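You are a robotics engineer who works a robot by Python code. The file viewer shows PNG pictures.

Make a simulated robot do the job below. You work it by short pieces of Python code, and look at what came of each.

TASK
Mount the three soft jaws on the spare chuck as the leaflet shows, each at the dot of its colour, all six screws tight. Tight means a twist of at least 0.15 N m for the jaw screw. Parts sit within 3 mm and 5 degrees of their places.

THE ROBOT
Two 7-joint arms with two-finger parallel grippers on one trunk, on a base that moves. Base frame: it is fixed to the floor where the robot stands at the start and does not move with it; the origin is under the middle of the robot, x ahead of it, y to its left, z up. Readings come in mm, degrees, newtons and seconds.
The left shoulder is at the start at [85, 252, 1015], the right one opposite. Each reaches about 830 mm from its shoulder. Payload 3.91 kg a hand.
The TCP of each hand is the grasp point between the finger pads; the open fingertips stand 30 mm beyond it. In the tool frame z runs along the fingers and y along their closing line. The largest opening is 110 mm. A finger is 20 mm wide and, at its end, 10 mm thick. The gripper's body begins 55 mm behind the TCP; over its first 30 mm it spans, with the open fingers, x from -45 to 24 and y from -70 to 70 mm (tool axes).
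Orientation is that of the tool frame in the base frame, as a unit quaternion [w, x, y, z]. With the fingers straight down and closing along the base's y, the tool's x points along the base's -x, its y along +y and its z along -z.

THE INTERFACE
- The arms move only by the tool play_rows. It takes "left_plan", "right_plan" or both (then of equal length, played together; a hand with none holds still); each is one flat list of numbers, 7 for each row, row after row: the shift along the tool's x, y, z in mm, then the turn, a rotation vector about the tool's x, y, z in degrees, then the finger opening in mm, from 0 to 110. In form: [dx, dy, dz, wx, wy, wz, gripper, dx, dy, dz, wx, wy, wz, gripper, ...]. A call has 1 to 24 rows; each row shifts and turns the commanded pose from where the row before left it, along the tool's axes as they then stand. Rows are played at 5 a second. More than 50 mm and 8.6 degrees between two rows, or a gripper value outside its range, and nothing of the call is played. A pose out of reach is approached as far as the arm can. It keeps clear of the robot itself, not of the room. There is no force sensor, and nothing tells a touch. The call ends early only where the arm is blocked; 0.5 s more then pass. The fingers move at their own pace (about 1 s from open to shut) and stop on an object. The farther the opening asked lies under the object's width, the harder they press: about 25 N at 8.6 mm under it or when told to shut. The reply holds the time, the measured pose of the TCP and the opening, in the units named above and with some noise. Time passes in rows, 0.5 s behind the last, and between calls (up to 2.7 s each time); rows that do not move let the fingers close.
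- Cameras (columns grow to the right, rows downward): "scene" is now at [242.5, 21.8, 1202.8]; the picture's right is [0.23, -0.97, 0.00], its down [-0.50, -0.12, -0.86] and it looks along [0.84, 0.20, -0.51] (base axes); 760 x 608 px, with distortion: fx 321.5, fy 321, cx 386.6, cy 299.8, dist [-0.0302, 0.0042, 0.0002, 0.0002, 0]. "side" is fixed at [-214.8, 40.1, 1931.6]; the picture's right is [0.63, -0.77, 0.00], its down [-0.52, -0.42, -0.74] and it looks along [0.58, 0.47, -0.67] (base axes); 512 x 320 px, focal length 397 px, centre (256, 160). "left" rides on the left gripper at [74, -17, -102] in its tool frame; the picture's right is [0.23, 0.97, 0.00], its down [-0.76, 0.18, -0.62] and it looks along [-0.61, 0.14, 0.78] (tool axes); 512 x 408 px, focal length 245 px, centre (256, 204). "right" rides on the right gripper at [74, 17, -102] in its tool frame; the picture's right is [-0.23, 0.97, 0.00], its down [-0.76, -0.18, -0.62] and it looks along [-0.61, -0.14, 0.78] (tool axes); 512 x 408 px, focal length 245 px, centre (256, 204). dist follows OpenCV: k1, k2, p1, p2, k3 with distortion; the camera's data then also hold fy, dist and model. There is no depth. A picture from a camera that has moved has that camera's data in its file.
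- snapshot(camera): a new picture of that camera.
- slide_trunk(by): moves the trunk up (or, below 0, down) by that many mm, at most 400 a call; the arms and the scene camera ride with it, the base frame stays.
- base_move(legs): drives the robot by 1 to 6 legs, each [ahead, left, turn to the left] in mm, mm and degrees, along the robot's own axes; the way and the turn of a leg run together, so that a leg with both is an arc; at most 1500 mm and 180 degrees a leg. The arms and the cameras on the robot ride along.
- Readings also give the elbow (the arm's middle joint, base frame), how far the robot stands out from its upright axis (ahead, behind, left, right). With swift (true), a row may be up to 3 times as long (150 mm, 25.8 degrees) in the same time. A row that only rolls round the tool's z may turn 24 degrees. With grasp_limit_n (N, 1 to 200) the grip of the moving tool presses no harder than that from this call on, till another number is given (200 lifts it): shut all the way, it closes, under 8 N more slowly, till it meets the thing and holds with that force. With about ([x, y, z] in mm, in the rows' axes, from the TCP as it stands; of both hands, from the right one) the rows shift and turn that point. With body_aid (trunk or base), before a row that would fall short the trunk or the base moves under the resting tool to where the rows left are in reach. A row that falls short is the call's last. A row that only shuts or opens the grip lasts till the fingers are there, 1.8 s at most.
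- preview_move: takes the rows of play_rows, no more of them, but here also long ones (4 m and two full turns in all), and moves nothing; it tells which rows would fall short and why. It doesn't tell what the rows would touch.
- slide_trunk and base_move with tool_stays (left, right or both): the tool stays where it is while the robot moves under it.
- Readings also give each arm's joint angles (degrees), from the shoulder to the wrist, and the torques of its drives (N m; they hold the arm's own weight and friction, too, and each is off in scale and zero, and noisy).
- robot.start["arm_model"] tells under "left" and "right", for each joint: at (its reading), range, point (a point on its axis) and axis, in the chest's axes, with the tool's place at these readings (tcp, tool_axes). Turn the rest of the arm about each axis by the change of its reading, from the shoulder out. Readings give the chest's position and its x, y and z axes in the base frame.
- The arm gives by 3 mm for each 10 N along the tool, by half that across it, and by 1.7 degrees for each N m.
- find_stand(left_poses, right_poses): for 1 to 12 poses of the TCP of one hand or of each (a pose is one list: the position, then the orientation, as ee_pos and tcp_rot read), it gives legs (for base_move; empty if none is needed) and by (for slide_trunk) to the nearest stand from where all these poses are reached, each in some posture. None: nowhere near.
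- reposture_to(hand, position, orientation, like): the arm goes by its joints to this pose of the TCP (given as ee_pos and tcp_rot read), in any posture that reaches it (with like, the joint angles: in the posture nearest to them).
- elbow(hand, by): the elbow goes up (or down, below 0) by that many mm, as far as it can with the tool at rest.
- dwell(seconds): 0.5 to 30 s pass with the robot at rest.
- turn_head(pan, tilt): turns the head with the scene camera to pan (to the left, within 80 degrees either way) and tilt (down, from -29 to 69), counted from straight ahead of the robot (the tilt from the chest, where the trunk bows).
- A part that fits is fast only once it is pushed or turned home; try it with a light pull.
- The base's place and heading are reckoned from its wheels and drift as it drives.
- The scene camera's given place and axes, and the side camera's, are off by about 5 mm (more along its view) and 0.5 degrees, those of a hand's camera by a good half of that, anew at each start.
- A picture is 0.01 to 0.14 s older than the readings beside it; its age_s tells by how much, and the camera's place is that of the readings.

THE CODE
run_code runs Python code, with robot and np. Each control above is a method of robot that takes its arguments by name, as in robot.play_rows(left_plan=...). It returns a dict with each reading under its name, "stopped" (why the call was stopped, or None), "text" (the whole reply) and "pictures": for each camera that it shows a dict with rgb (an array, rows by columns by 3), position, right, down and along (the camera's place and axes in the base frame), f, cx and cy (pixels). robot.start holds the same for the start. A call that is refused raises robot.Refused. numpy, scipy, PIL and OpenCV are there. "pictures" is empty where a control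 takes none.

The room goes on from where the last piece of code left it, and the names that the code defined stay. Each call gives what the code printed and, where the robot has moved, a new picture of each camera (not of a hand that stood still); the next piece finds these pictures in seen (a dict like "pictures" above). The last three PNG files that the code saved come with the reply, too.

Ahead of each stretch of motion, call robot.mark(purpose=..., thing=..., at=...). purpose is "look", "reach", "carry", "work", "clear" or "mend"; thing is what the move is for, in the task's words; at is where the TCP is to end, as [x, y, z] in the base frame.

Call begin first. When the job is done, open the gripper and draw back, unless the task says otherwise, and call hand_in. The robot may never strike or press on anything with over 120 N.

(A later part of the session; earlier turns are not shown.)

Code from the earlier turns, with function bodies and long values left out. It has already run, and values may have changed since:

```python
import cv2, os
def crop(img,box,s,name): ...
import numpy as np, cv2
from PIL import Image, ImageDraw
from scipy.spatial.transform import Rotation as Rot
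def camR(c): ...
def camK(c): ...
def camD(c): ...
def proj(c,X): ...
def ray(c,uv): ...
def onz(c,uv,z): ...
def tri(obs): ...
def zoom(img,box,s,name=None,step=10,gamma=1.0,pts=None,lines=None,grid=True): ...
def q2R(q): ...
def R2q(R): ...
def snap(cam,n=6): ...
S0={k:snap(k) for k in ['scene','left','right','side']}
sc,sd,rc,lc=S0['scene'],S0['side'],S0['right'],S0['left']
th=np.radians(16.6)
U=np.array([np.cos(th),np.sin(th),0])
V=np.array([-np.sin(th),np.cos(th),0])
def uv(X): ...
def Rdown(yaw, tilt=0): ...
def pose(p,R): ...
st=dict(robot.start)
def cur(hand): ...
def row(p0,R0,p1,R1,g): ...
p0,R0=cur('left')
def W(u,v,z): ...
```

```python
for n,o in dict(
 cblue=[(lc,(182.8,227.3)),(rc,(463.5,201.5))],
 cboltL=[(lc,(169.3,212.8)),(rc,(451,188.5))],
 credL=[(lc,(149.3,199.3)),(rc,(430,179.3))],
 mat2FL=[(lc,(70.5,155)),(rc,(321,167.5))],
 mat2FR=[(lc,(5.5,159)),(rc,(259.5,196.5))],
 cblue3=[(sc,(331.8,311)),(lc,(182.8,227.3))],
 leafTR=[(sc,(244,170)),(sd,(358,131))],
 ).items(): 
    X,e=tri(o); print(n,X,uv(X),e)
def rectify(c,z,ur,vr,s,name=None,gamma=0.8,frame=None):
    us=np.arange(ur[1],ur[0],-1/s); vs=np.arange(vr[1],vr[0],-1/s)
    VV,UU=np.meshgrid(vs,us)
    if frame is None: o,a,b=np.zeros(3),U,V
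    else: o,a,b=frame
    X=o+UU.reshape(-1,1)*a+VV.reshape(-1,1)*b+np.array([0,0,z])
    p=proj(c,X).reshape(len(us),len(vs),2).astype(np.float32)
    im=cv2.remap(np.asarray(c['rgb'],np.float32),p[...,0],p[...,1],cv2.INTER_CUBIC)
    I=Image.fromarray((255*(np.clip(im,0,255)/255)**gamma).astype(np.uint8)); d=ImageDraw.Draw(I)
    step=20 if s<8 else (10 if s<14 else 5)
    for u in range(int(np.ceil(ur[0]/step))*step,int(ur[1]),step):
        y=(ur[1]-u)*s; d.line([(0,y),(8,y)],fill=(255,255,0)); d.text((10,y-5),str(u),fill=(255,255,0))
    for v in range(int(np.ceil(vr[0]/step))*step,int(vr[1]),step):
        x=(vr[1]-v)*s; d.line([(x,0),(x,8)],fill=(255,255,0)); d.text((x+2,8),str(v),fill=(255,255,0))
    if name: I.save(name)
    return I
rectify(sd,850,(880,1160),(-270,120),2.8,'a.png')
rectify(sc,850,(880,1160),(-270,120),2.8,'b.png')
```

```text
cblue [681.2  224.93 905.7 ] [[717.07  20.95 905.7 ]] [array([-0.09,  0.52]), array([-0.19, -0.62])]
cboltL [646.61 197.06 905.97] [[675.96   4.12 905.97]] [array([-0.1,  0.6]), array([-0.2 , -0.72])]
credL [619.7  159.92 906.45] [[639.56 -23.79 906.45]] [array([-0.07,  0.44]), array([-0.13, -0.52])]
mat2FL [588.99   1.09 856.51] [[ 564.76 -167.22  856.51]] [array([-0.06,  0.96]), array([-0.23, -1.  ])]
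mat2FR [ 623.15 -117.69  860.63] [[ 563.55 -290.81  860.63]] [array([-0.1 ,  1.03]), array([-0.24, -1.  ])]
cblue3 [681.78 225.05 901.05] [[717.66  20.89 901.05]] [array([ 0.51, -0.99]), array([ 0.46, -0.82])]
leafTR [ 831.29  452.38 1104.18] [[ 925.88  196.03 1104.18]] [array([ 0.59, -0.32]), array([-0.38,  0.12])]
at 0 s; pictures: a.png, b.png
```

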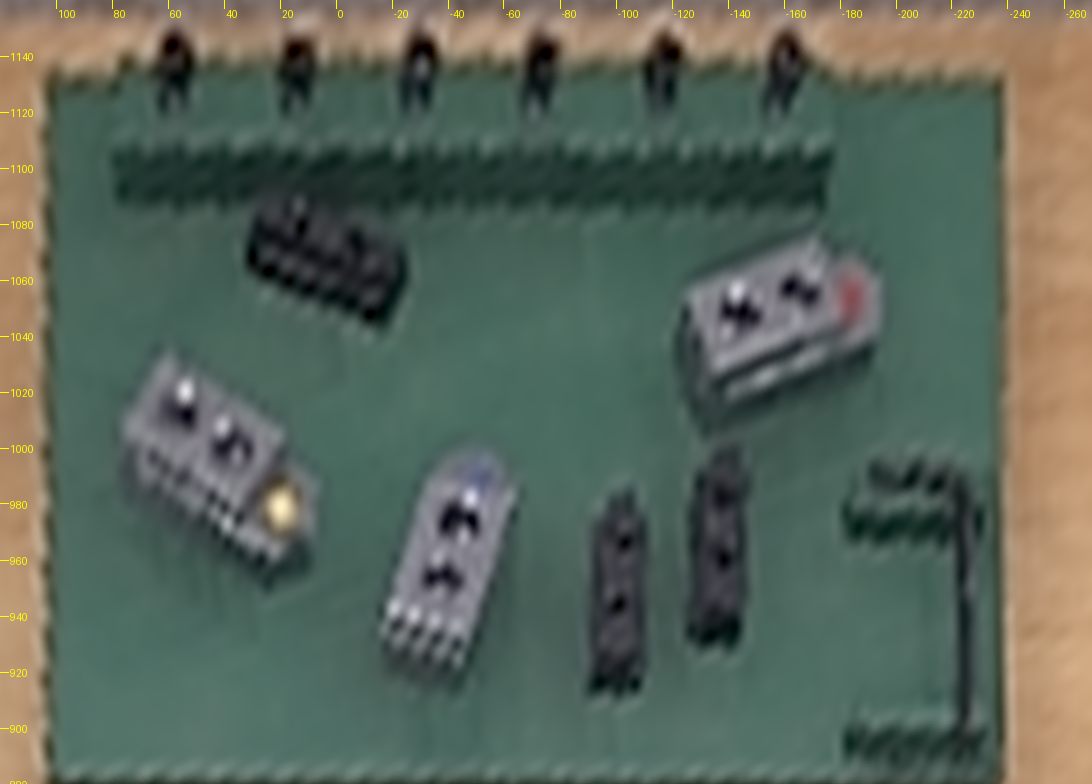

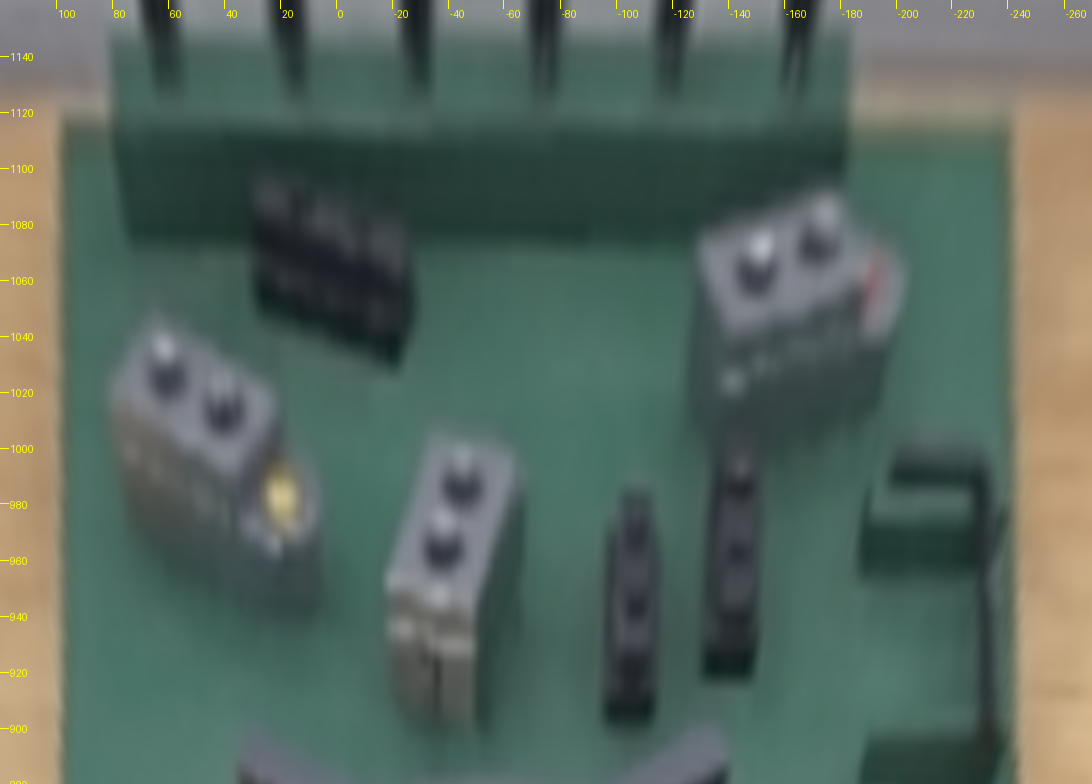

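```python
from scipy.optimize import least_squares
AM=robot.start['arm_model']
class Arm:
    def __init__(s,hand):
        m=AM[hand]; s.q0=np.array(m['at']); s.lim=np.array(m['range']); s.pt=np.array(m['point']); a=np.array(m['axis']); s.ax=a/np.linalg.norm(a,axis=1)[:,None]
        s.tcp=np.array(m['tcp']); T=np.array(m['tool_axes']).T; u_,_,v_=np.linalg.svd(T); s.T=u_@v_
        s.K=[np.array([[0,-a[2],a[1]],[a[2],0,-a[0]],[-a[1],a[0],0]]) for a in s.ax]
    def fk(s,q,full=False):
        R=np.eye(3);t=np.zeros(3);P=[];A=[]
        for i in range(7):
            P.append(R@s.pt[i]+t);A.append(R@s.ax[i])
            an=np.radians(q[i]-s.q0[i]);K=s.K[i];Ri=np.eye(3)+np.sin(an)*K+(1-np.cos(an))*K@K
            t=t+R@(s.pt[i]-Ri@s.pt[i]);R=R@Ri
        p=R@s.tcp+t;Rt=R@s.T
        return (p,Rt,np.array(P),np.array(A)) if full else (p,Rt)
    def ik(s,p,R,q,margin=3,it=80):
        q=np.array(q,float);lo=s.lim[:,0]+margin;hi=s.lim[:,1]-margin;q=np.clip(q,lo,hi)
        for k in range(it):
            pp,RR,P,A=s.fk(q,True)
            e=np.r_[(p-pp)/200,Rot.from_matrix(R@RR.T).as_rotvec()]
            if np.linalg.norm(e)<2e-4: break
            J=np.vstack([np.cross(A,pp-P).T/200,A.T]); act=np.ones(7)
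            for _ in range(3):
                Ja=J*act; dq=np.degrees(Ja.T@np.linalg.solve(Ja@Ja.T+1e-3*np.eye(6),e))
                bad=((q<=lo+1e-6)&(dq<0))|((q>=hi-1e-6)&(dq>0))
                if not bad.any(): break
                act[bad]=0
            m=np.abs(dq).max()
            if m>20: dq*=20/m
            q=np.clip(q+dq,lo,hi)
        return q,np.linalg.norm(e)*200
ARM={h:Arm(h) for h in ['left','right']}
CH_P=np.array([68.6,-0.7,1026.9]); CH_R=np.array(robot.start['chest axes']).T
for h in ARM:
    p,R=ARM[h].fk(robot.start[h+'_joint angles']); print(np.array(robot.start['chest position'])+CH_R@p,(CH_R@R).round(2))
def tochest(p,R,stand):
    # stand=(u,v,rel heading)
    Rb=Rot.from_euler('z',16.6+stand[2],degrees=True).as_matrix(); b=W(stand[0],stand[1],0)
    Rc=Rb@CH_R; pc=b+Rb@CH_P+np.array([0,0,stand[3] if len(stand)>3 else 0])
    return Rc.T@(p-pc),Rc.T@R,pc,Rc
rng=np.random.default_rng(0)
def sols(hand,p,R,stand,n=8,margin=3):
    A=ARM[hand];pl,Rl,pc,Rc=tochest(p,R,stand);out=[]
    for i in range(n):
        q0=A.q0 if i==0 else rng.uniform(A.lim[:,0],A.lim[:,1])
        q,e=A.ik(pl,Rl,q0,margin,40)
        if e<0.5: out.append((q,uv(pc+Rc@A.fk(q,True)[2][3])[0]))
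    return out
import time
cu,cv_=705,-46
T={'nutA':(1045,2,882,68),'nutB':(915,-105,882,0),'jr':(1018,-158,890,-70),'jy':(970,38,890,54),'s1':(1088,58,900,0),'s6':(1088,-160,900,0),
   'redslot':(cu-125,cv_,935,0),'redslotUp':(cu-125,cv_,980,0),'redjaw':(cu-55,cv_,960,0),'blueslot':(cu+62,cv_+108,935,60),'yelslot':(cu+62,cv_-108,935,-60)}
t0=time.time()
for stand in [(262,-100,-35),(262,-200,-35),(262,-300,-35),(262,-50,-45),(262,-150,-45),(262,-250,-45),(262,0,-60),(262,-200,-60)]:
    s=''
    for k,(u,v,z,y) in T.items():
        s+=' %s:%d/%d'%(k,len(sols('left',W(u,v,z),Rdown(16.6+y),stand,5)),len(sols('left',W(u,v,z),Rdown(16.6+y+180),stand,5)))
    print(stand,s,round(time.time()-t0))
```

```text
[ 371.34  310.7  1172.07] [[-1.  0.  0.]
 [ 0.  1. -0.]
 [-0. -0. -1.]]
[ 425.42  -75.74 1132.65] [[-1.  0.  0.]
 [ 0.  1. -0.]
 [-0. -0. -1.]]
(262, -100, -35)  nutA:4/2 nutB:3/2 jr:5/4 jy:3/3 s1:4/4 s6:0/0 redslot:0/0 redslotUp:0/0 redjaw:0/0 blueslot:3/5 yelslot:1/2 1
(262, -200, -35)  nutA:1/4 nutB:3/4 jr:5/4 jy:4/3 s1:3/3 s6:3/3 redslot:0/0 redslotUp:0/0 redjaw:0/0 blueslot:3/5 yelslot:2/0 3
(262, -300, -35)  nutA:4/3 nutB:2/3 jr:3/4 jy:3/2 s1:0/0 s6:4/3 redslot:0/0 redslotUp:0/0 redjaw:0/0 blueslot:4/5 yelslot:2/1 4
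(262, -50, -45)  nutA:4/4 nutB:1/5 jr:3/2 jy:3/3 s1:4/4 s6:2/2 redslot:0/0 redslotUp:0/0 redjaw:0/0 blueslot:3/3 yelslot:2/1 6
(262, -150, -45)  nutA:4/4 nutB:3/4 jr:4/5 jy:5/2 s1:5/5 s6:3/5 redslot:0/0 redslotUp:0/0 redjaw:0/0 blueslot:3/4 yelslot:2/1 7
(262, -250, -45)  nutA:4/4 nutB:3/5 jr:3/5 jy:5/5 s1:4/1 s6:2/2 redslot:0/0 redslotUp:0/0 redjaw:0/0 blueslot:5/4 yelslot:4/3 8
(262, 0, -60)  nutA:5/4 nutB:5/4 jr:4/4 jy:5/2 s1:3/4 s6:4/3 redslot:0/0 redslotUp:0/0 redjaw:0/0 blueslot:0/0 yelslot:3/4 10
(262, -200, -60)  nutA:2/2 nutB:3/2 jr:4/5 jy:5/5 s1:4/1 s6:2/4 redslot:0/0 redslotUp:0/0 redjaw:0/0 blueslot:1/3 yelslot:0/0 11
at 0 s; pictures: none, as the robot has not moved
```

```python
T={'nutA':(1045,2,882,68,0),'nutB':(915,-105,882,0,0),'jr':(1018,-158,890,-70,0),'jy':(970,38,890,54,0),'s1':(1088,58,900,0,0),'s3':(1088,-30,900,0,0),'s6':(1088,-160,900,0,0),
   'redslot':(cu-125,cv_,935,0,0),'redjaw':(cu-50,cv_,960,0,0),'blueslot':(cu+62,cv_+108,935,60,0),'yelslot':(cu+62,cv_-108,935,-60,0),'yeljaw':(cu+25,cv_-43,960,-60,0)}
def marg(hand,p,R,stand,n=5):
    for m in [18,10,3]:
        s=[x for x in sols(hand,p,R,stand,n,m) if x[1][2]>960]
        if s: return m
    return 0
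t0=time.time()
for hand,stand in [('right',(262,-260,70)),('right',(262,-300,70)),('right',(262,-340,70)),('right',(262,-220,55)),('right',(262,-260,55)),('right',(262,-150,40)),('right',(262,-300,85)),('right',(262,-380,85))]:
    s=''
    for k,(u,v,z,y,t) in T.items():
        s+=' %s:%d/%d'%(k,marg(hand,W(u,v,z),Rdown(16.6+y),stand),marg(hand,W(u,v,z),Rdown(16.6+y+180),stand))
    print(hand,stand,s,round(time.time()-t0))
```

```text
right (262, -260, 70)  nutA:10/18 nutB:18/18 jr:18/18 jy:18/18 s1:0/0 s3:18/18 s6:18/18 redslot:0/0 redjaw:3/3 blueslot:18/18 yelslot:3/0 yeljaw:3/3 3
right (262, -300, 70)  nutA:18/18 nutB:10/18 jr:18/18 jy:18/18 s1:0/0 s3:18/18 s6:18/18 redslot:3/3 redjaw:10/3 blueslot:18/10 yelslot:3/3 yeljaw:10/10 7
right (262, -340, 70)  nutA:18/18 nutB:18/18 jr:18/18 jy:18/18 s1:0/0 s3:0/0 s6:18/18 redslot:10/10 redjaw:18/10 blueslot:18/18 yelslot:10/10 yeljaw:10/10 9
right (262, -220, 55)  nutA:18/18 nutB:18/18 jr:18/18 jy:18/10 s1:0/0 s3:18/18 s6:18/18 redslot:3/3 redjaw:10/10 blueslot:18/18 yelslot:10/10 yeljaw:10/10 12
right (262, -260, 55)  nutA:10/18 nutB:18/18 jr:18/18 jy:10/18 s1:0/0 s3:0/0 s6:18/18 redslot:10/3 redjaw:18/18 blueslot:18/18 yelslot:10/10 yeljaw:10/18 15
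right (262, -150, 40)  nutA:18/18 nutB:18/18 jr:18/18 jy:10/18 s1:0/0 s3:0/0 s6:18/18 redslot:3/3 redjaw:10/3 blueslot:18/18 yelslot:10/10 yeljaw:10/3 19
right (262, -300, 85)  nutA:18/18 nutB:18/18 jr:18/18 jy:18/18 s1:10/3 s3:18/18 s6:18/10 redslot:0/0 redjaw:0/0 blueslot:18/18 yelslot:3/3 yeljaw:3/3 22
right (262, -380, 85)  nutA:18/18 nutB:18/18 jr:18/18 jy:18/18 s1:0/0 s3:18/18 s6:18/18 redslot:3/3 redjaw:10/10 blueslot:18/18 yelslot:10/10 yeljaw:10/10 25
at 0 s; pictures: none, as the robot has not moved
```

```python
def upd(r):
    for k,v in r.items():
        if k not in('pictures','text'): st[k]=v
    return r
b=W(256,-272,0); print(b)
robot.mark(purpose='reach',thing='T-nuts on the mat',at=[float(425+b[0]),float(-76+b[1]),1134.])
r=upd(robot.base_move(legs=[[float(b[0]),float(b[1]),0]])); print(r['text'])
S1={k:snap(k) for k in ['scene','left','right']}
```

```text
[ 323.04 -187.53    0.  ]
clock: 2.5
left_ee_pos: [695.6, 121.5, 1171.2]
left_tcp_rot: [0.0, -0.001, 1.0, 0.001]
left_finger_gap: 110.2
left_joint angles: [28.3, 133.8, 43.5, 101.1, 141.5, -105.6, 39.0]
left_joint torques: [10.15, 6.24, 5.73, -4.58, 0.0, 0.16, 0.04]
left_elbow: [459.5, 285.9, 1255.1]
right_ee_pos: [750.0, -265.2, 1132.7]
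right_tcp_rot: [0.001, 0.0, 1.0, 0.0]
right_finger_gap: 110.1
right_joint angles: [153.6, 20.5, -71.7, 91.2, -59.5, 115.2, -97.8]
right_joint torques: [15.32, -0.08, 6.81, -2.93, -0.06, -0.07, 0.03]
right_elbow: [688.7, -532.0, 1178.7]
trunk travel left (down, up): [-275.0, 239.0]
robot x, y, heading: [324.6, -192.3, 0.1]
stands out: [472.0, 319.0, 560.0, 414.0]
chest position: [392.4, -189.3, 1026.6]
chest axes: [[0.8204, 0.0016, -0.5718], [-0.0023, 1.0, -0.0005], [0.5718, 0.0017, 0.8204]]
head pan, tilt: [13.5, 30.6]
at 2 s; pictures: scene, right, left, side
```

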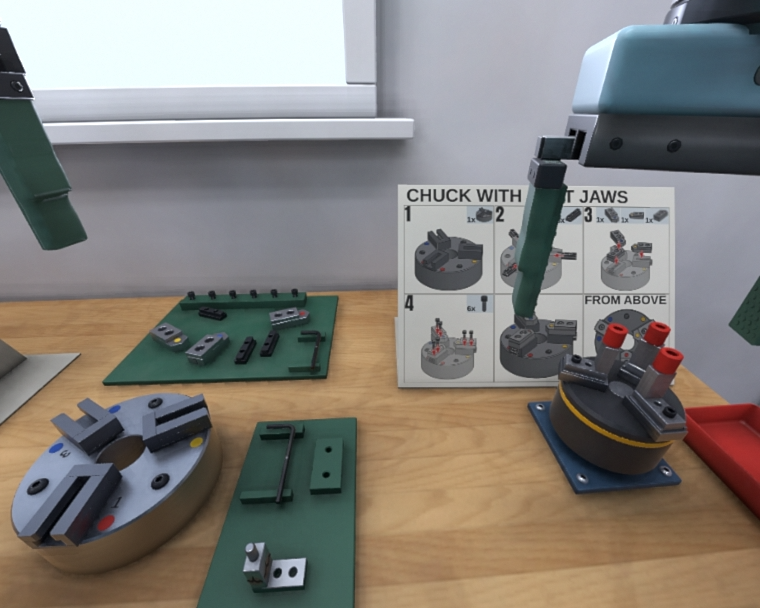

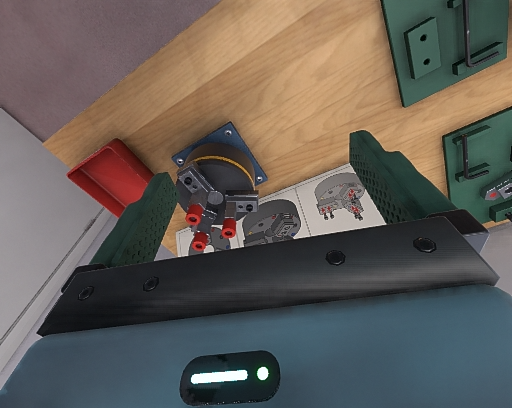

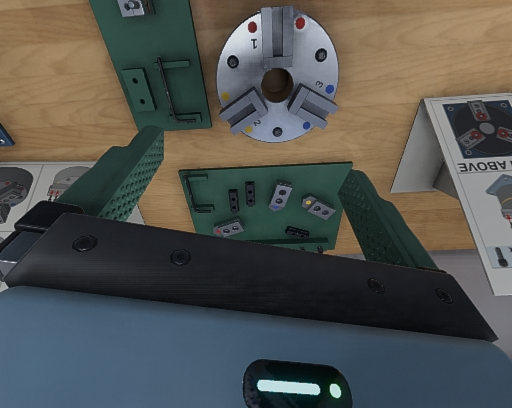

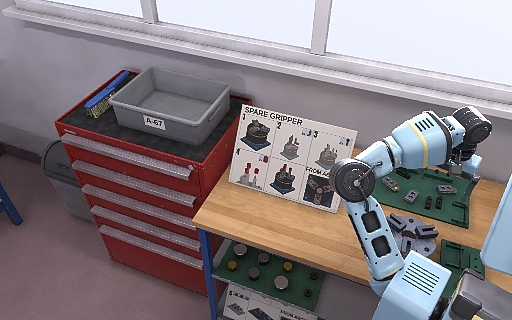

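```python
zoom(S1['scene']['rgb'],(395,180,680,392),4.6,'a.png',grid=False)
zoom(S1['scene']['rgb'],(5,380,230,580),5.5,'b.png',gamma=0.8)
zoom(S1['left']['rgb'],(205,0,350,150),8,'c.png',gamma=0.8)
```

```text
at 2 s; pictures: a.png, b.png, c.png
```

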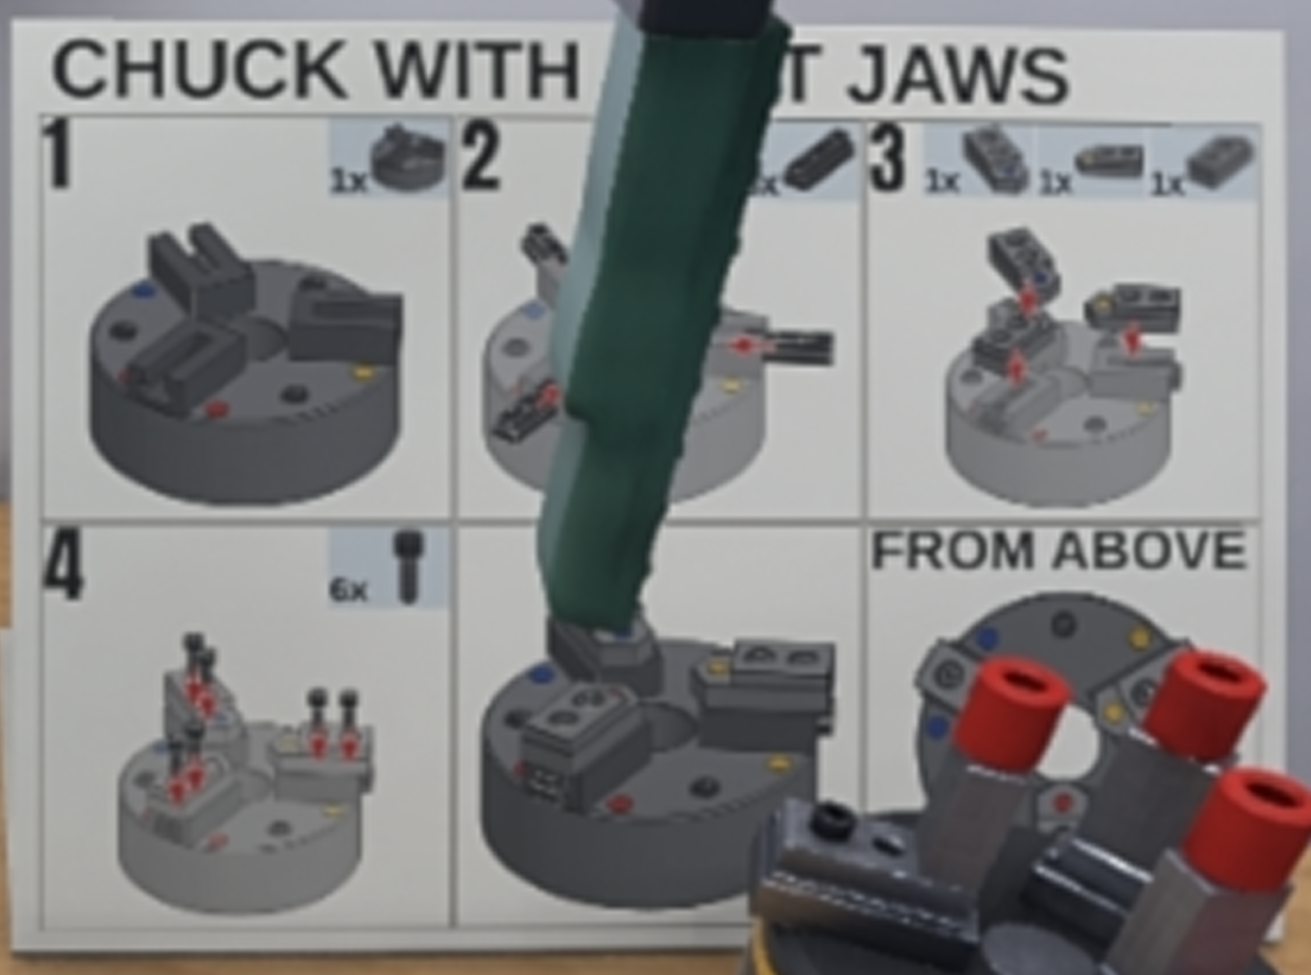

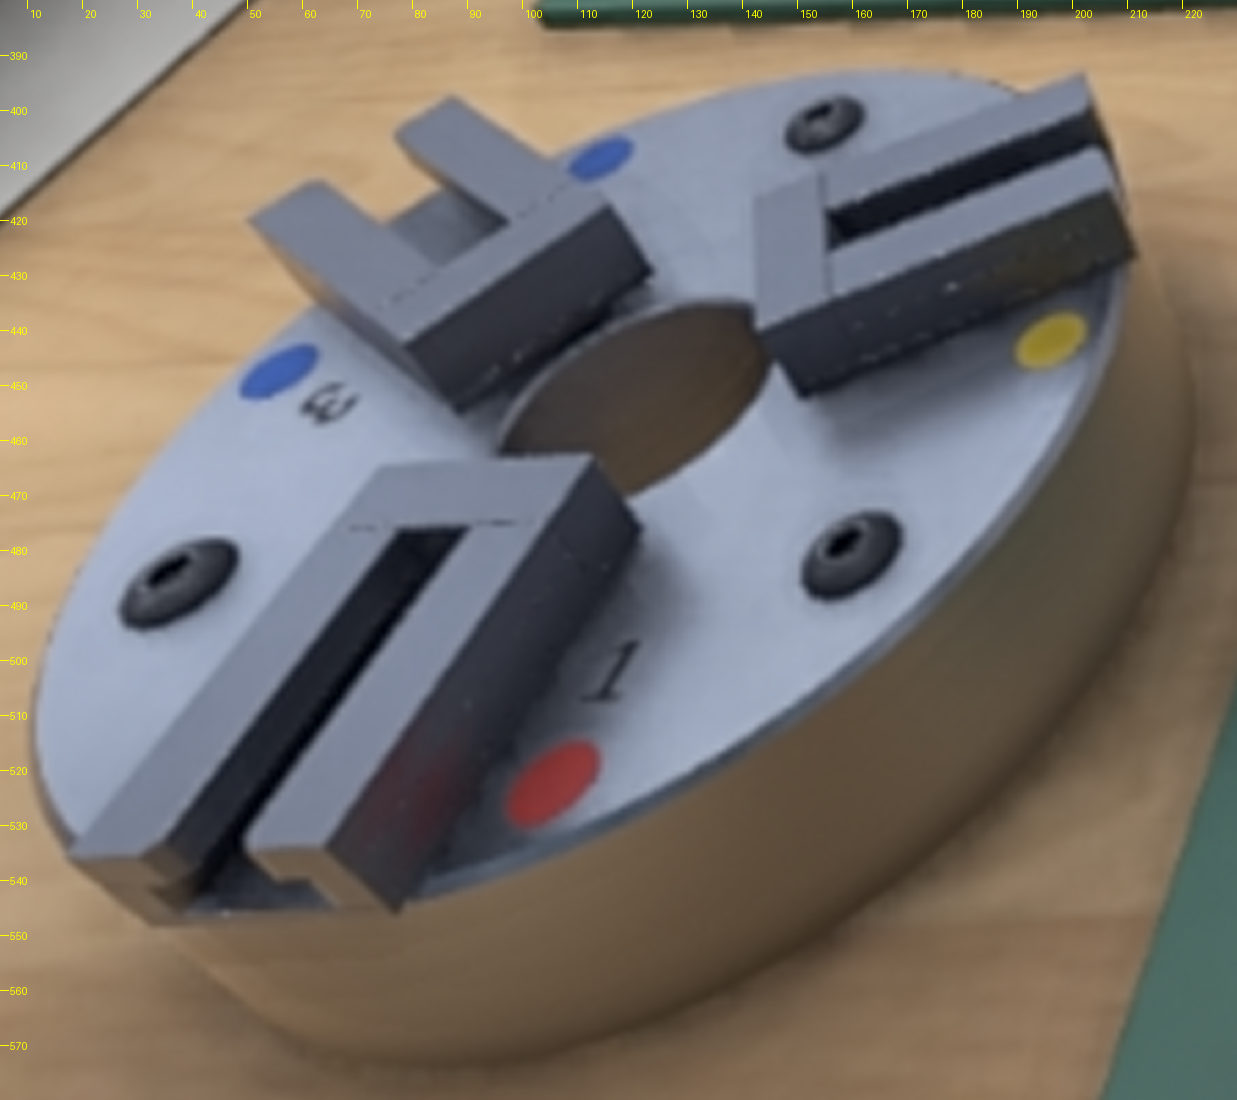

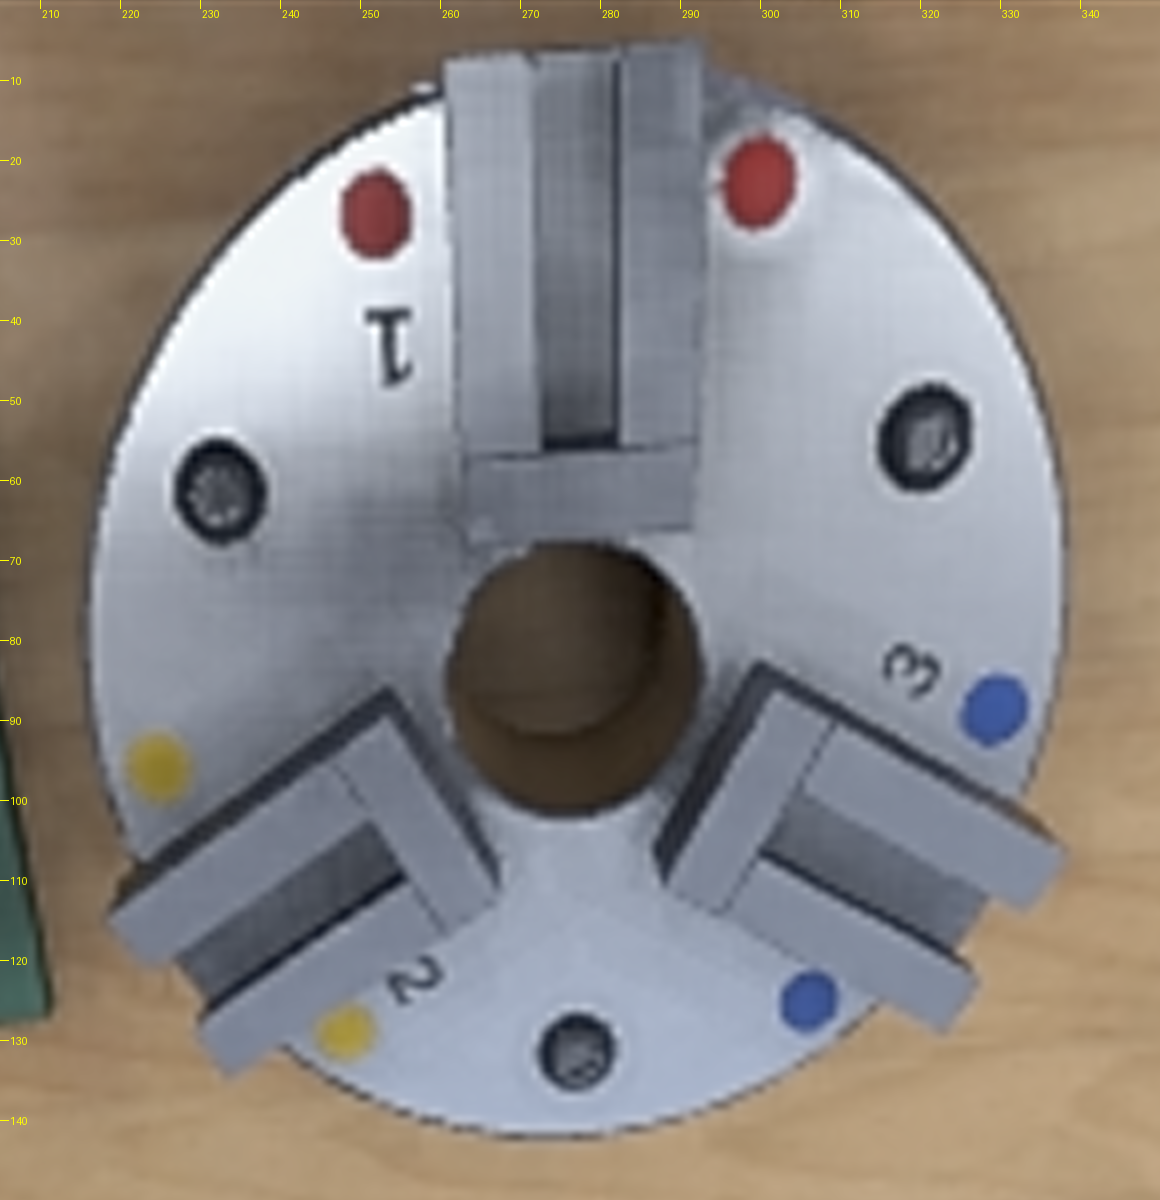

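```python
zoom(S1['scene']['rgb'],(140,282,345,388),6.5,'a.png',gamma=0.7)
zoom(S1['left']['rgb'],(175,155,360,260),7,'b.png',gamma=0.7)
zoom(S1['right']['rgb'],(380,0,512,230),5,'c.png',gamma=0.7)
```

```text
at 2 s; pictures: a.png, b.png, c.png
```

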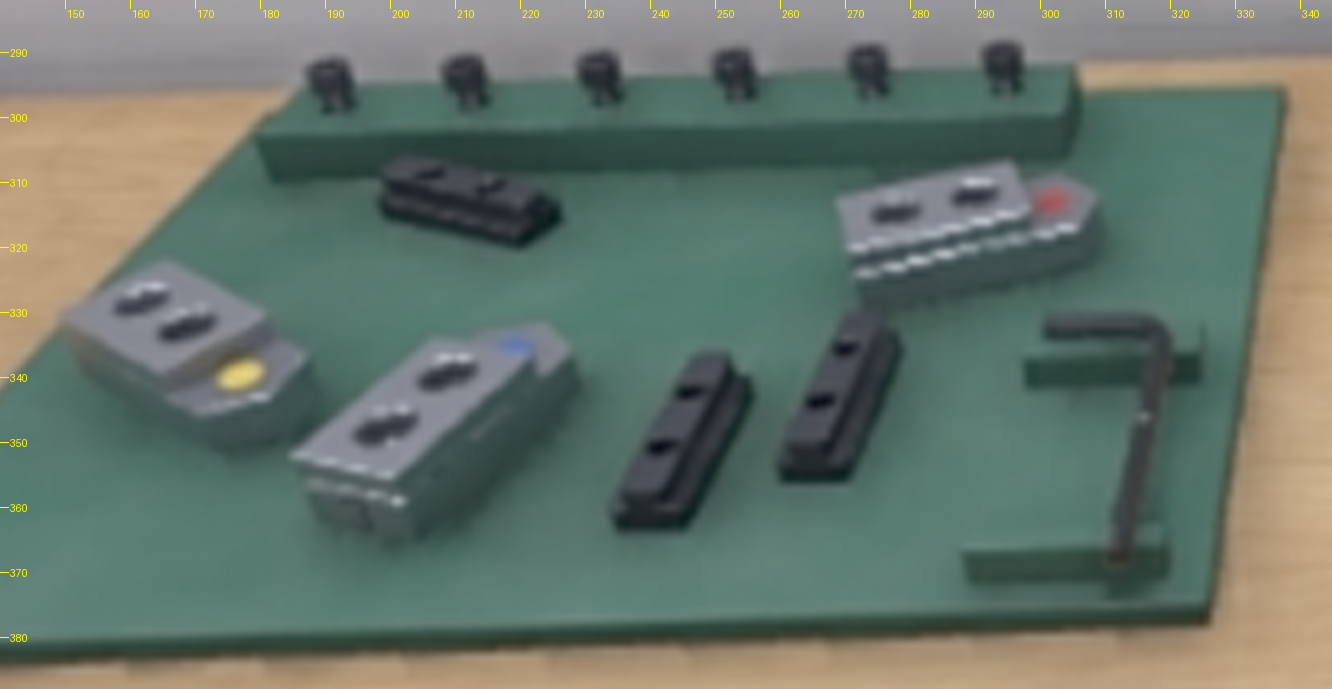

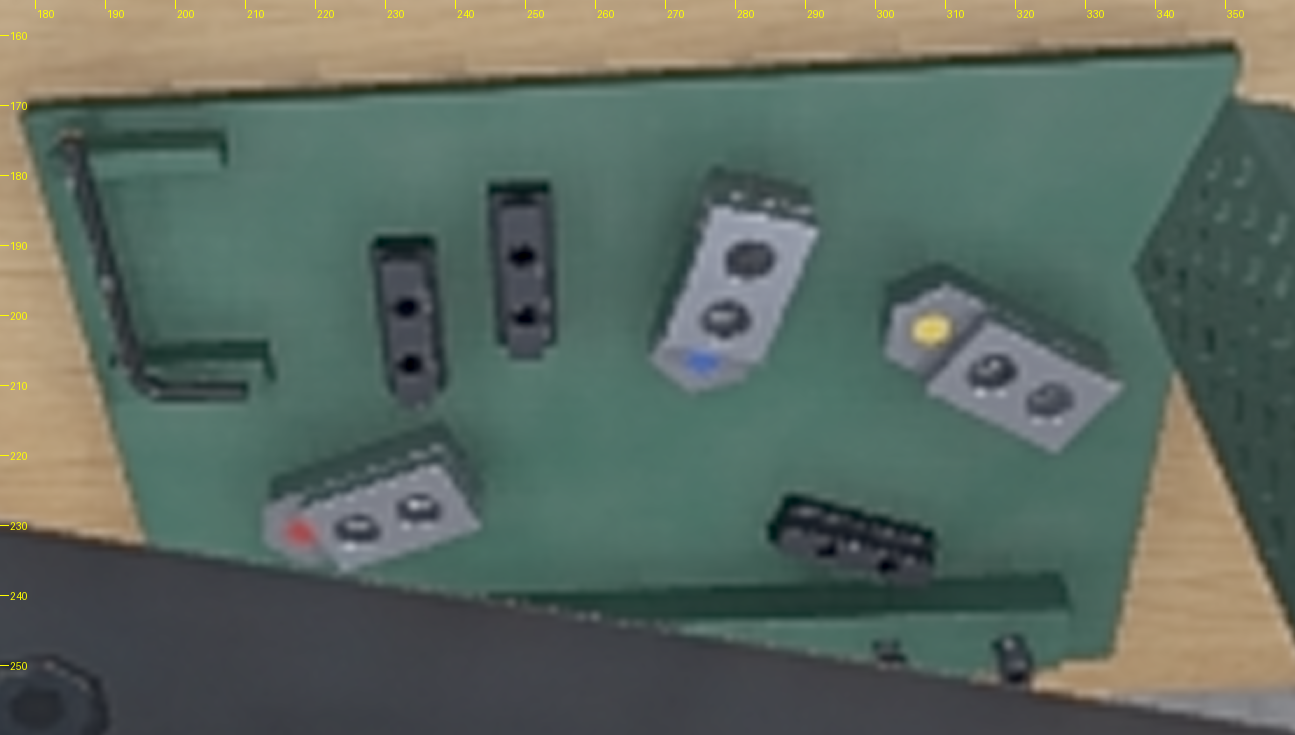

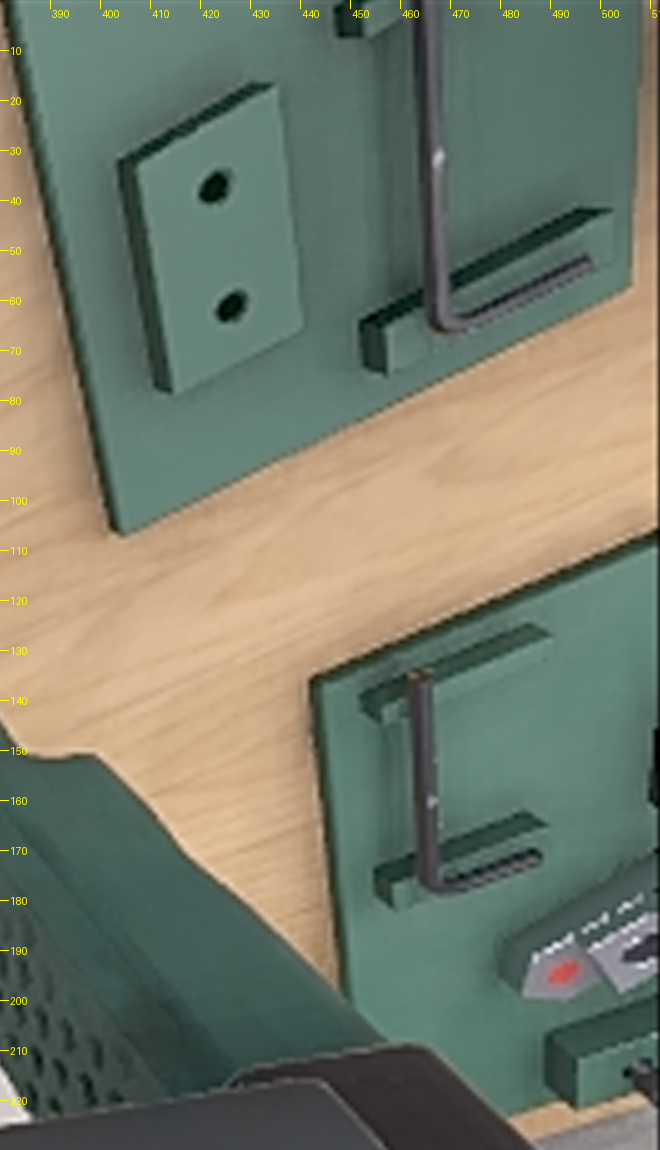

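```python
np.set_printoptions(precision=4)
for k in ['scene','left','right']:
    print(k,S1[k]['position']-S0[k]['position'],Rot.from_matrix(camR(S1[k]).T@camR(S0[k])).as_rotvec(degrees=True), S1[k]['position'], seen[k]['position'])
r=robot.snapshot(camera='right'); print(r.keys())
a=[robot.snapshot(camera='right')['pictures']['right']['rgb'].astype(float) for i in range(3)]
print(np.std(a[0]-a[1]),np.std(a[0]-a[2]))
np.set_printoptions(precision=2)
print(os.listdir('pics')[-10:])
```

```text
scene [ 324.3 -189.3    0.1] [-0.0256 -0.0424  0.1397] [ 566.8 -167.5 1202.9] [ 566.8 -167.5 1202.9]
left [ 323.4 -188.4    0.1] [-0.0237  0.0205  0.1434] [ 620.9  104.1 1275. ] [ 620.9  104.1 1275. ]
right [ 325.  -187.3    0.7] [-0.0469 -0.0214  0.0158] [ 676.2 -248.1 1235.7] [ 676.2 -248.1 1235.7]
dict_keys(['stopped', 'text', 'taken', 'pictures'])
1.873454476878278 2.186759348589514
['063_scene.json', '081_side.json', '068_scene.json', '079_right.json', '061_scene.png', '001_scene.json', '000_right.json', '000_side.png', '061_left.png', '017_right.png']
at 2 s; pictures: none, as the robot has not moved
```

```python
VIEWS={}
def addview(name,c,cam,stand): VIEWS[name]=dict(c=c,cam=cam,stand=stand)
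for k in S0: addview(k+'0',S0[k],k,0)
for k in S1: addview(k+'1',S1[k],k,1)
OBS={
 'bA':{'scene0':(331.8,311),'left0':(182.8,227.3),'right0':(463.5,201.5),'scene1':(55.7,447.5),'left1':(329.3,88.7)},
 'bB':{'scene1':(114.3,408.7),'left1':(306,125)},
 'rL':{'scene0':(357,336.6),'left0':(149.3,199.3),'left1':(299.8,22.7)},
 'rR':{'scene0':(394.4,335),'scene1':(105.5,522.5),'left1':(252,26.7)},
 'yA':{'scene0':(415.3,308),'scene1':(196,441.8),'left1':(224.8,96)},
 'j1ol':{'scene0':(364,332),'scene1':(17.5,535.5),'left1':(292.7,5)},
 'j1or':{'scene0':(387.8,331),'scene1':(63.7,534),'left1':(260.3,7.3)},
 'j1il':{'scene0':(363.7,310),'scene1':(74.3,464.6),'left1':(291.7,66.2)},
 'j1ir':{'scene0':(386,309.3),'scene1':(112.3,462.7),'left1':(263.3,68.5)},
 'j3a':{'scene0':(355.5,302.8),'scene1':(78.4,443),'left1':(301.5,86)},
 'j3b':{'scene0':(365,294),'scene1':(115.3,417),'left1':(288,110.7)},
 'j3c':{'scene0':(326.4,295.5),'scene1':(50,420),'left1':(338.6,107)},
 'j2a':{'scene0':(392.8,301.8),'scene1':(142.4,441),'left1':(253.2,89.3)},
 'j2c':{'scene0':(420,291.7),'scene1':(205.7,414),'left1':(218.4,114.7)},
 'j2d':{'scene1':(202,393),'left1':(233.6,135)},
 'ydot':{'scene0':(344,271),'side0':(395.5,187.5),'scene1':(176.8,339.6),'left1':(307.8,202)},
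 'rdot':{'scene0':(422,257.7),'side0':(453.5,189.3),'scene1':(301.8,313),'left1':(217.8,231),'right1':(492.6,194.3)},
 'bdot':{'scene1':(219.3,335),'left1':(275.2,206.6)},
 'yh1':{'scene0':(336.7,265.8),'scene1':(168.6,331.8),'left1':(316.6,208.2)},
 'yh2':{'scene0':(329.6,264),'scene1':(161.8,328),'left1':(324.6,212.2)},
 'bh1':{'scene0':(369.5,269.5),'scene1':(208.8,339),'left1':(278.7,200.6)},
 'bh2':{'scene0':(366.6,273.2),'scene1':(199.2,347.2),'left1':(282.1,192)},
 'rh1':{'scene0':(414.5,255.2),'scene1':(290,311.6),'left1':(225.8,230.4)},
 'rh2':{'scene0':(407.2,256.6),'scene1':(277.7,314.4),'left1':(234.7,227.7)},
 'nB1':{'scene1':(241.6,350.5),'left1':(249.5,191.5)},
 'nB2':{'scene1':(246.2,342.2),'left1':(250,200)},
 'nC1':{'scene1':(266.2,343.5),'left1':(233,198.7)},
 'nC2':{'scene1':(270.2,335.4),'left1':(233.6,206.9)},
 'nA1':{'scene1':(206,308.7),'left1':(301.6,235.7)},
 'nA2':{'scene1':(215.4,311),'left1':(293,233.4)},
 's1':{'scene0':(332.8,245),'side0':(391.6,159),'scene1':(190.8,293)},
 's6':{'scene0':(409,244),'side0':(448.2,173.4),'scene1':(294.2,290.4)},
 'matFL':{'scene0':(305.8,295),'side0':(368,198.5),'scene1':(103.7,382.7),'left1':(352,163)},
 'matFR':{'scene0':(457,291),'side0':(468.2,227),'scene1':(326,375.6),'left1':(177.6,171.6),'right1':(443,137)},
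 'matBR':{'scene0':(436.3,249.7),'side0':(469.5,180),'scene1':(337.6,295.3)},
 'matBL':{'scene0':(319.3,252),'side0':(380,157),'left1':(333.6,249)},
 'm2FL':{'scene0':(455.7,392.4),'left0':(70.5,155),'right0':(321,167.5)},
 'm2FR':{'scene0':(541.3,386.7),'left0':(5.5,159),'right0':(259.5,196.5)},
 'm2BR':{'scene0':(490.5,309),'scene1':(357,418),'right1':(404.5,107)},
 'm2h1':{'scene0':(491,328),'right1':(422.8,37.3)},
 'keyS':{'scene0':(428.5,267.7),'scene1':(300.7,332),'left1':(210.3,210.7),'right1':(488.3,171.5)},
 'keyL':{'scene1':(312,368),'left1':(185,174.6),'right1':(464,135.2)},
}
def corrcam(c,m,sp=None,vp=None):
    # m: mount correction in camera axes (t,r deg); sp: stand (dx,dy,dyaw deg, about pivot); vp: view noise
    R=camR(c); d=np.array(m,float)+(0 if vp is None else vp)
    pos=c['position']+R.T@d[:3]; R=Rot.from_rotvec(d[3:],degrees=True).as_matrix()@R
    if sp is not None:
        Z=Rot.from_euler('z',sp[2],degrees=True).as_matrix(); pos=Z@pos+np.array([sp[0],sp[1],0]); R=R@Z.T
    o=dict(c); o.update(position=pos,right=R[0],down=R[1],along=R[2]); return o
cams=['scene','left','right','side']; vn=list(VIEWS); pn=list(OBS)
X0=np.array([tri([(VIEWS[v]['c'],u_) for v,u_ in OBS[p].items()])[0] for p in pn])
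def unpack(x): return x[:24].reshape(4,6),x[24:27],x[27:27+6*len(vn)].reshape(-1,6),x[27+6*len(vn):].reshape(-1,3)
def res(x):
    M,sp,vp,X=unpack(x); r=[]
    for j,v in enumerate(vn):
        w=VIEWS[v]; c=corrcam(w['c'],M[cams.index(w['cam'])],sp if w['stand']==1 else None,vp[j])
        idx=[i for i,p in enumerate(pn) if v in OBS[p]]
        r.append(((proj(c,X[idx])-np.array([OBS[pn[i]][v] for i in idx]))/0.3).ravel())
    sg=np.array([[3,3,5,.3,.3,.3],[1.7,1.7,3,.2,.2,.2],[1.7,1.7,3,.2,.2,.2],[3,3,5,.3,.3,.3]])
    r+= [(M/sg).ravel(),sp/np.array([4,4,.4]),(vp/np.array([.4,.4,.4,.05,.05,.05])).ravel()]
    for grp in [['bA','bB','rL','rR','yA'],['j1ol','j1or','j1il','j1ir','j3a','j3b','j3c','j2a','j2c','j2d'],['matFL','matFR','matBR','matBL','m2FL','m2FR','m2BR'],['ydot','rdot','bdot'],['yh1','yh2','bh1','bh2','rh1','rh2'],['nB1','nB2','nC1','nC2','nA1','nA2'],['s1','s6']]:
        z=X[[pn.index(g) for g in grp],2]; r.append((z-z.mean())/0.1)
    return np.concatenate(r)
s=least_squares(res,np.r_[np.zeros(27+6*len(vn)),X0.ravel()],loss='soft_l1')
M,sp,vp,X=unpack(s.x); print(M,sp,np.sqrt(np.mean(s.fun**2)))
PTS={p:x for p,x in zip(pn,X)}
for p in pn: print(p,PTS[p],uv(PTS[p])[0])
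```

```text
[[-3.2  -4.35  0.63 -0.04 -0.24 -0.18]
 [-0.23  0.05  3.42  0.25 -0.15  0.06]
 [-0.25 -0.31 -0.57 -0.04  0.07  0.1 ]
 [ 0.41  1.73 -5.95  0.12 -0.1  -0.06]] [-1.13  0.35  0.11] 0.6170517648068132
bA [684.73 227.45 903.05] [721.17  22.35 903.05]
bB [741.79 214.32 903.05] [772.1   -6.54 903.05]
rL [623.94 161.69 903.05] [644.13 -23.3  903.05]
rR [641.27 106.03 903.04] [644.83 -81.59 903.04]
yA [728.66  86.3  903.04] [ 722.95 -125.47  903.04]
j1ol [610.71 145.62 924.51] [626.86 -34.93 924.51]
j1or [620.98 111.34 924.5 ] [626.91 -70.7  924.5 ]
j1il [667.7  163.37 924.51] [686.54 -34.19 924.51]
j1ir [678.38 129.54 924.52] [687.12 -69.66 924.52]
j3a [686.45 183.34 924.5 ] [710.22 -20.42 924.5 ]
j3b [721.03 176.31 924.49] [741.35 -37.02 924.49]
j3c [699.85 242.33 924.5 ] [739.92  32.29 924.5 ]
j2a [704.98 122.5  924.48] [710.59 -84.01 924.48]
j2c [749.1   82.72 924.53] [ 741.51 -134.74  924.53]
j2d [773.87 108.55 924.5 ] [ 772.63 -117.06  924.5 ]
ydot [903.57 285.28 873.12] [947.41  15.25 873.12]
rdot [1030.88  114.71  873.11] [1020.69 -184.58  873.11]
bdot [931.97 222.71 873.12] [956.76 -52.83 873.12]
yh1 [909.61 305.17 881.7 ] [958.88  32.59 881.7 ]
yh2 [915.95 325.9  881.7 ] [970.89  50.64 881.7 ]
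bh1 [908.67 222.6  881.69] [934.39 -46.27 881.69]
bh2 [886.74 223.06 881.7 ] [913.51 -39.56 881.7 ]
rh1 [1017.61  131.92  881.7 ] [1012.89 -164.3   881.7 ]
rh2 [1003.98  149.49  881.7 ] [1004.84 -143.56  881.7 ]
nB1 [907.   161.57 871.23] [ 915.36 -104.28  871.23]
nB2 [928.01 167.27 871.23] [ 937.12 -104.82  871.23]
nC1 [932.89 132.38 871.23] [ 931.83 -139.65  871.23]
nC2 [954.42 137.63 871.23] [ 953.96 -140.78  871.23]
nA1 [1003.08  308.67  871.23] [1049.46    9.24  871.23]
nA2 [1000.73  285.69  871.22] [1040.64  -12.11  871.22]
s1 [1028.22  361.89  885.98] [1088.76   53.06  885.98]
s6 [1087.5   158.75  885.97] [1087.53 -158.55  885.97]
matFL [807.8  342.58 852.19] [872.    97.52 852.19]
matFR [904.45  14.91 852.2 ] [ 871.01 -244.1   852.2 ]
matBR [1144.41   86.73  852.22] [1121.49 -243.83  852.22]
matBL [1049.12  414.97  852.21] [1123.95   97.95  852.21]
m2FL [592.77   2.55 852.2 ] [ 568.8 -166.9  852.2]
m2FR [ 631.01 -120.45  852.21] [ 570.3  -295.7   852.21]
m2BR [838.96 -55.59 852.22] [ 788.11 -292.96  852.22]
m2h1 [748.82 -50.75 866.68] [ 703.11 -262.57  866.68]
keyS [976.15  90.77 871.54] [ 961.4  -191.89  871.54]
keyL [897.07  32.8  870.62] [ 869.05 -224.85  870.62]
at 2 s; pictures: none, as the robot has not moved
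```

```python
robot.mark(purpose='reach',thing='T-nuts on the mat',at=[497.,206.,1133.])
r=upd(robot.base_move(legs=[[0,0,76.5]])); print(r['text'])
r=upd(robot.turn_head(pan=-52,tilt=36)); print(r['text'])
S2={k:snap(k) for k in ['scene','left','right','side']}
print({a:b for a,b in S2['scene'].items() if a not in('rgb','r')}, uv(S2['scene']['position']))
```

```text
clock: 6.1
left_ee_pos: [118.2, 245.9, 1172.5]
left_tcp_rot: [0.0, -0.613, 0.79, 0.001]
left_finger_gap: 110.2
left_joint angles: [28.3, 133.8, 43.5, 101.2, 141.5, -105.6, 39.0]
left_joint torques: [10.0, 7.05, 5.56, -5.01, 0.03, -0.07, 0.0]
left_elbow: [-105.2, 59.2, 1259.6]
right_ee_pos: [505.6, 202.4, 1133.3]
right_tcp_rot: [0.0, -0.612, 0.791, 0.0]
right_finger_gap: 110.1
right_joint angles: [153.6, 20.5, -71.7, 91.2, -59.5, 115.2, -97.8]
right_joint torques: [15.0, 0.16, 6.74, -2.94, 0.06, 0.02, 0.05]
right_elbow: [747.7, 74.2, 1177.7]
trunk travel left (down, up): [-275.0, 239.0]
robot x, y, heading: [321.6, -189.6, 75.8]
stands out: [473.0, 319.0, 560.0, 414.0]
chest position: [341.4, -124.0, 1027.3]
chest axes: [[0.2046, 0.7941, -0.5723], [-0.9684, 0.2494, -0.0001], [0.1426, 0.5542, 0.8201]]
head pan, tilt: [13.5, 30.6]
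clock: 7.8
left_ee_pos: [118.6, 246.0, 1172.6]
left_tcp_rot: [0.0, -0.613, 0.79, 0.001]
left_finger_gap: 110.2
left_joint angles: [28.3, 133.8, 43.5, 101.1, 141.5, -105.6, 39.0]
left_joint torques: [9.98, 6.23, 5.81, -5.11, 0.02, 0.01, 0.01]
left_elbow: [-105.2, 59.2, 1259.6]
right_ee_pos: [506.0, 202.3, 1133.3]
right_tcp_rot: [0.0, -0.612, 0.791, 0.001]
right_finger_gap: 110.1
right_joint angles: [153.6, 20.5, -71.7, 91.2, -59.6, 115.2, -97.8]
right_joint torques: [14.85, -0.34, 7.05, -3.38, 0.02, 0.04, -0.08]
right_elbow: [748.6, 76.3, 1178.0]
trunk travel left (down, up): [-275.0, 239.0]
robot x, y, heading: [321.6, -189.6, 75.7]
stands out: [473.0, 319.0, 559.0, 414.0]
chest position: [341.6, -124.0, 1027.3]
chest axes: [[0.205, 0.794, -0.5723], [-0.9683, 0.25, 0.0], [0.1431, 0.5541, 0.82]]
head pan, tilt: [-51.9, 36.1]
{'position': array([ 445.7,   -7.1, 1194. ]), 'right': array([ 0.4 , -0.92,  0.  ]), 'down': array([-0.54, -0.24, -0.81]), 'along': array([ 0.74,  0.32, -0.59]), 'f': 321.5, 'cx': 386.6, 'cy': 299.8, 'fy': 321.0, 'dist': array([-0.03,  0.  ,  0.  ,  0.  ,  0.  ]), 'model': 'radial', 'age_s': 0.03, 'std': array([0., 0., 0.])} [[ 425.1  -134.14 1194.  ]]
at 8 s; pictures: scene, right, left, side
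```

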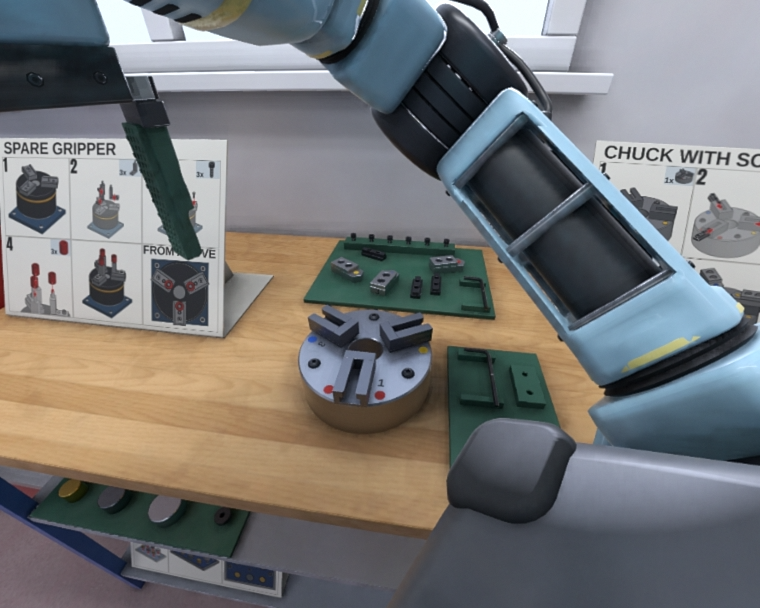

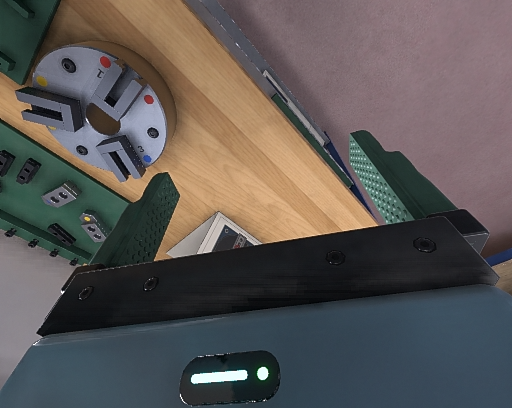

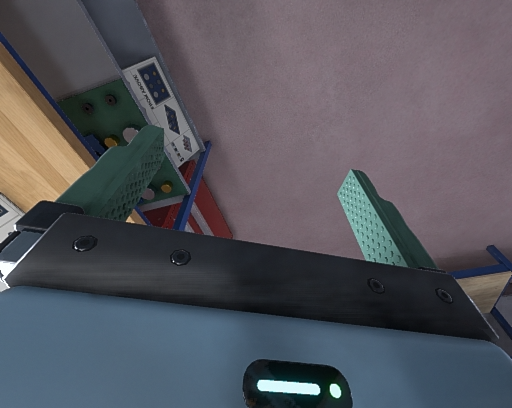

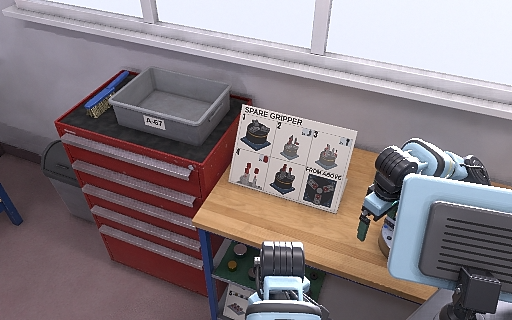

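```python
zoom(S2['scene']['rgb'],(292,298,440,436),8,'a.png',gamma=0.8)
zoom(S2['right']['rgb'],(0,35,185,250),5.5,'b.png',gamma=0.7)
zoom(S2['scene']['rgb'],(298,226,502,324),6.4,'c.png',gamma=0.7)
```

```text
at 8 s; pictures: a.png, b.png, c.png
```

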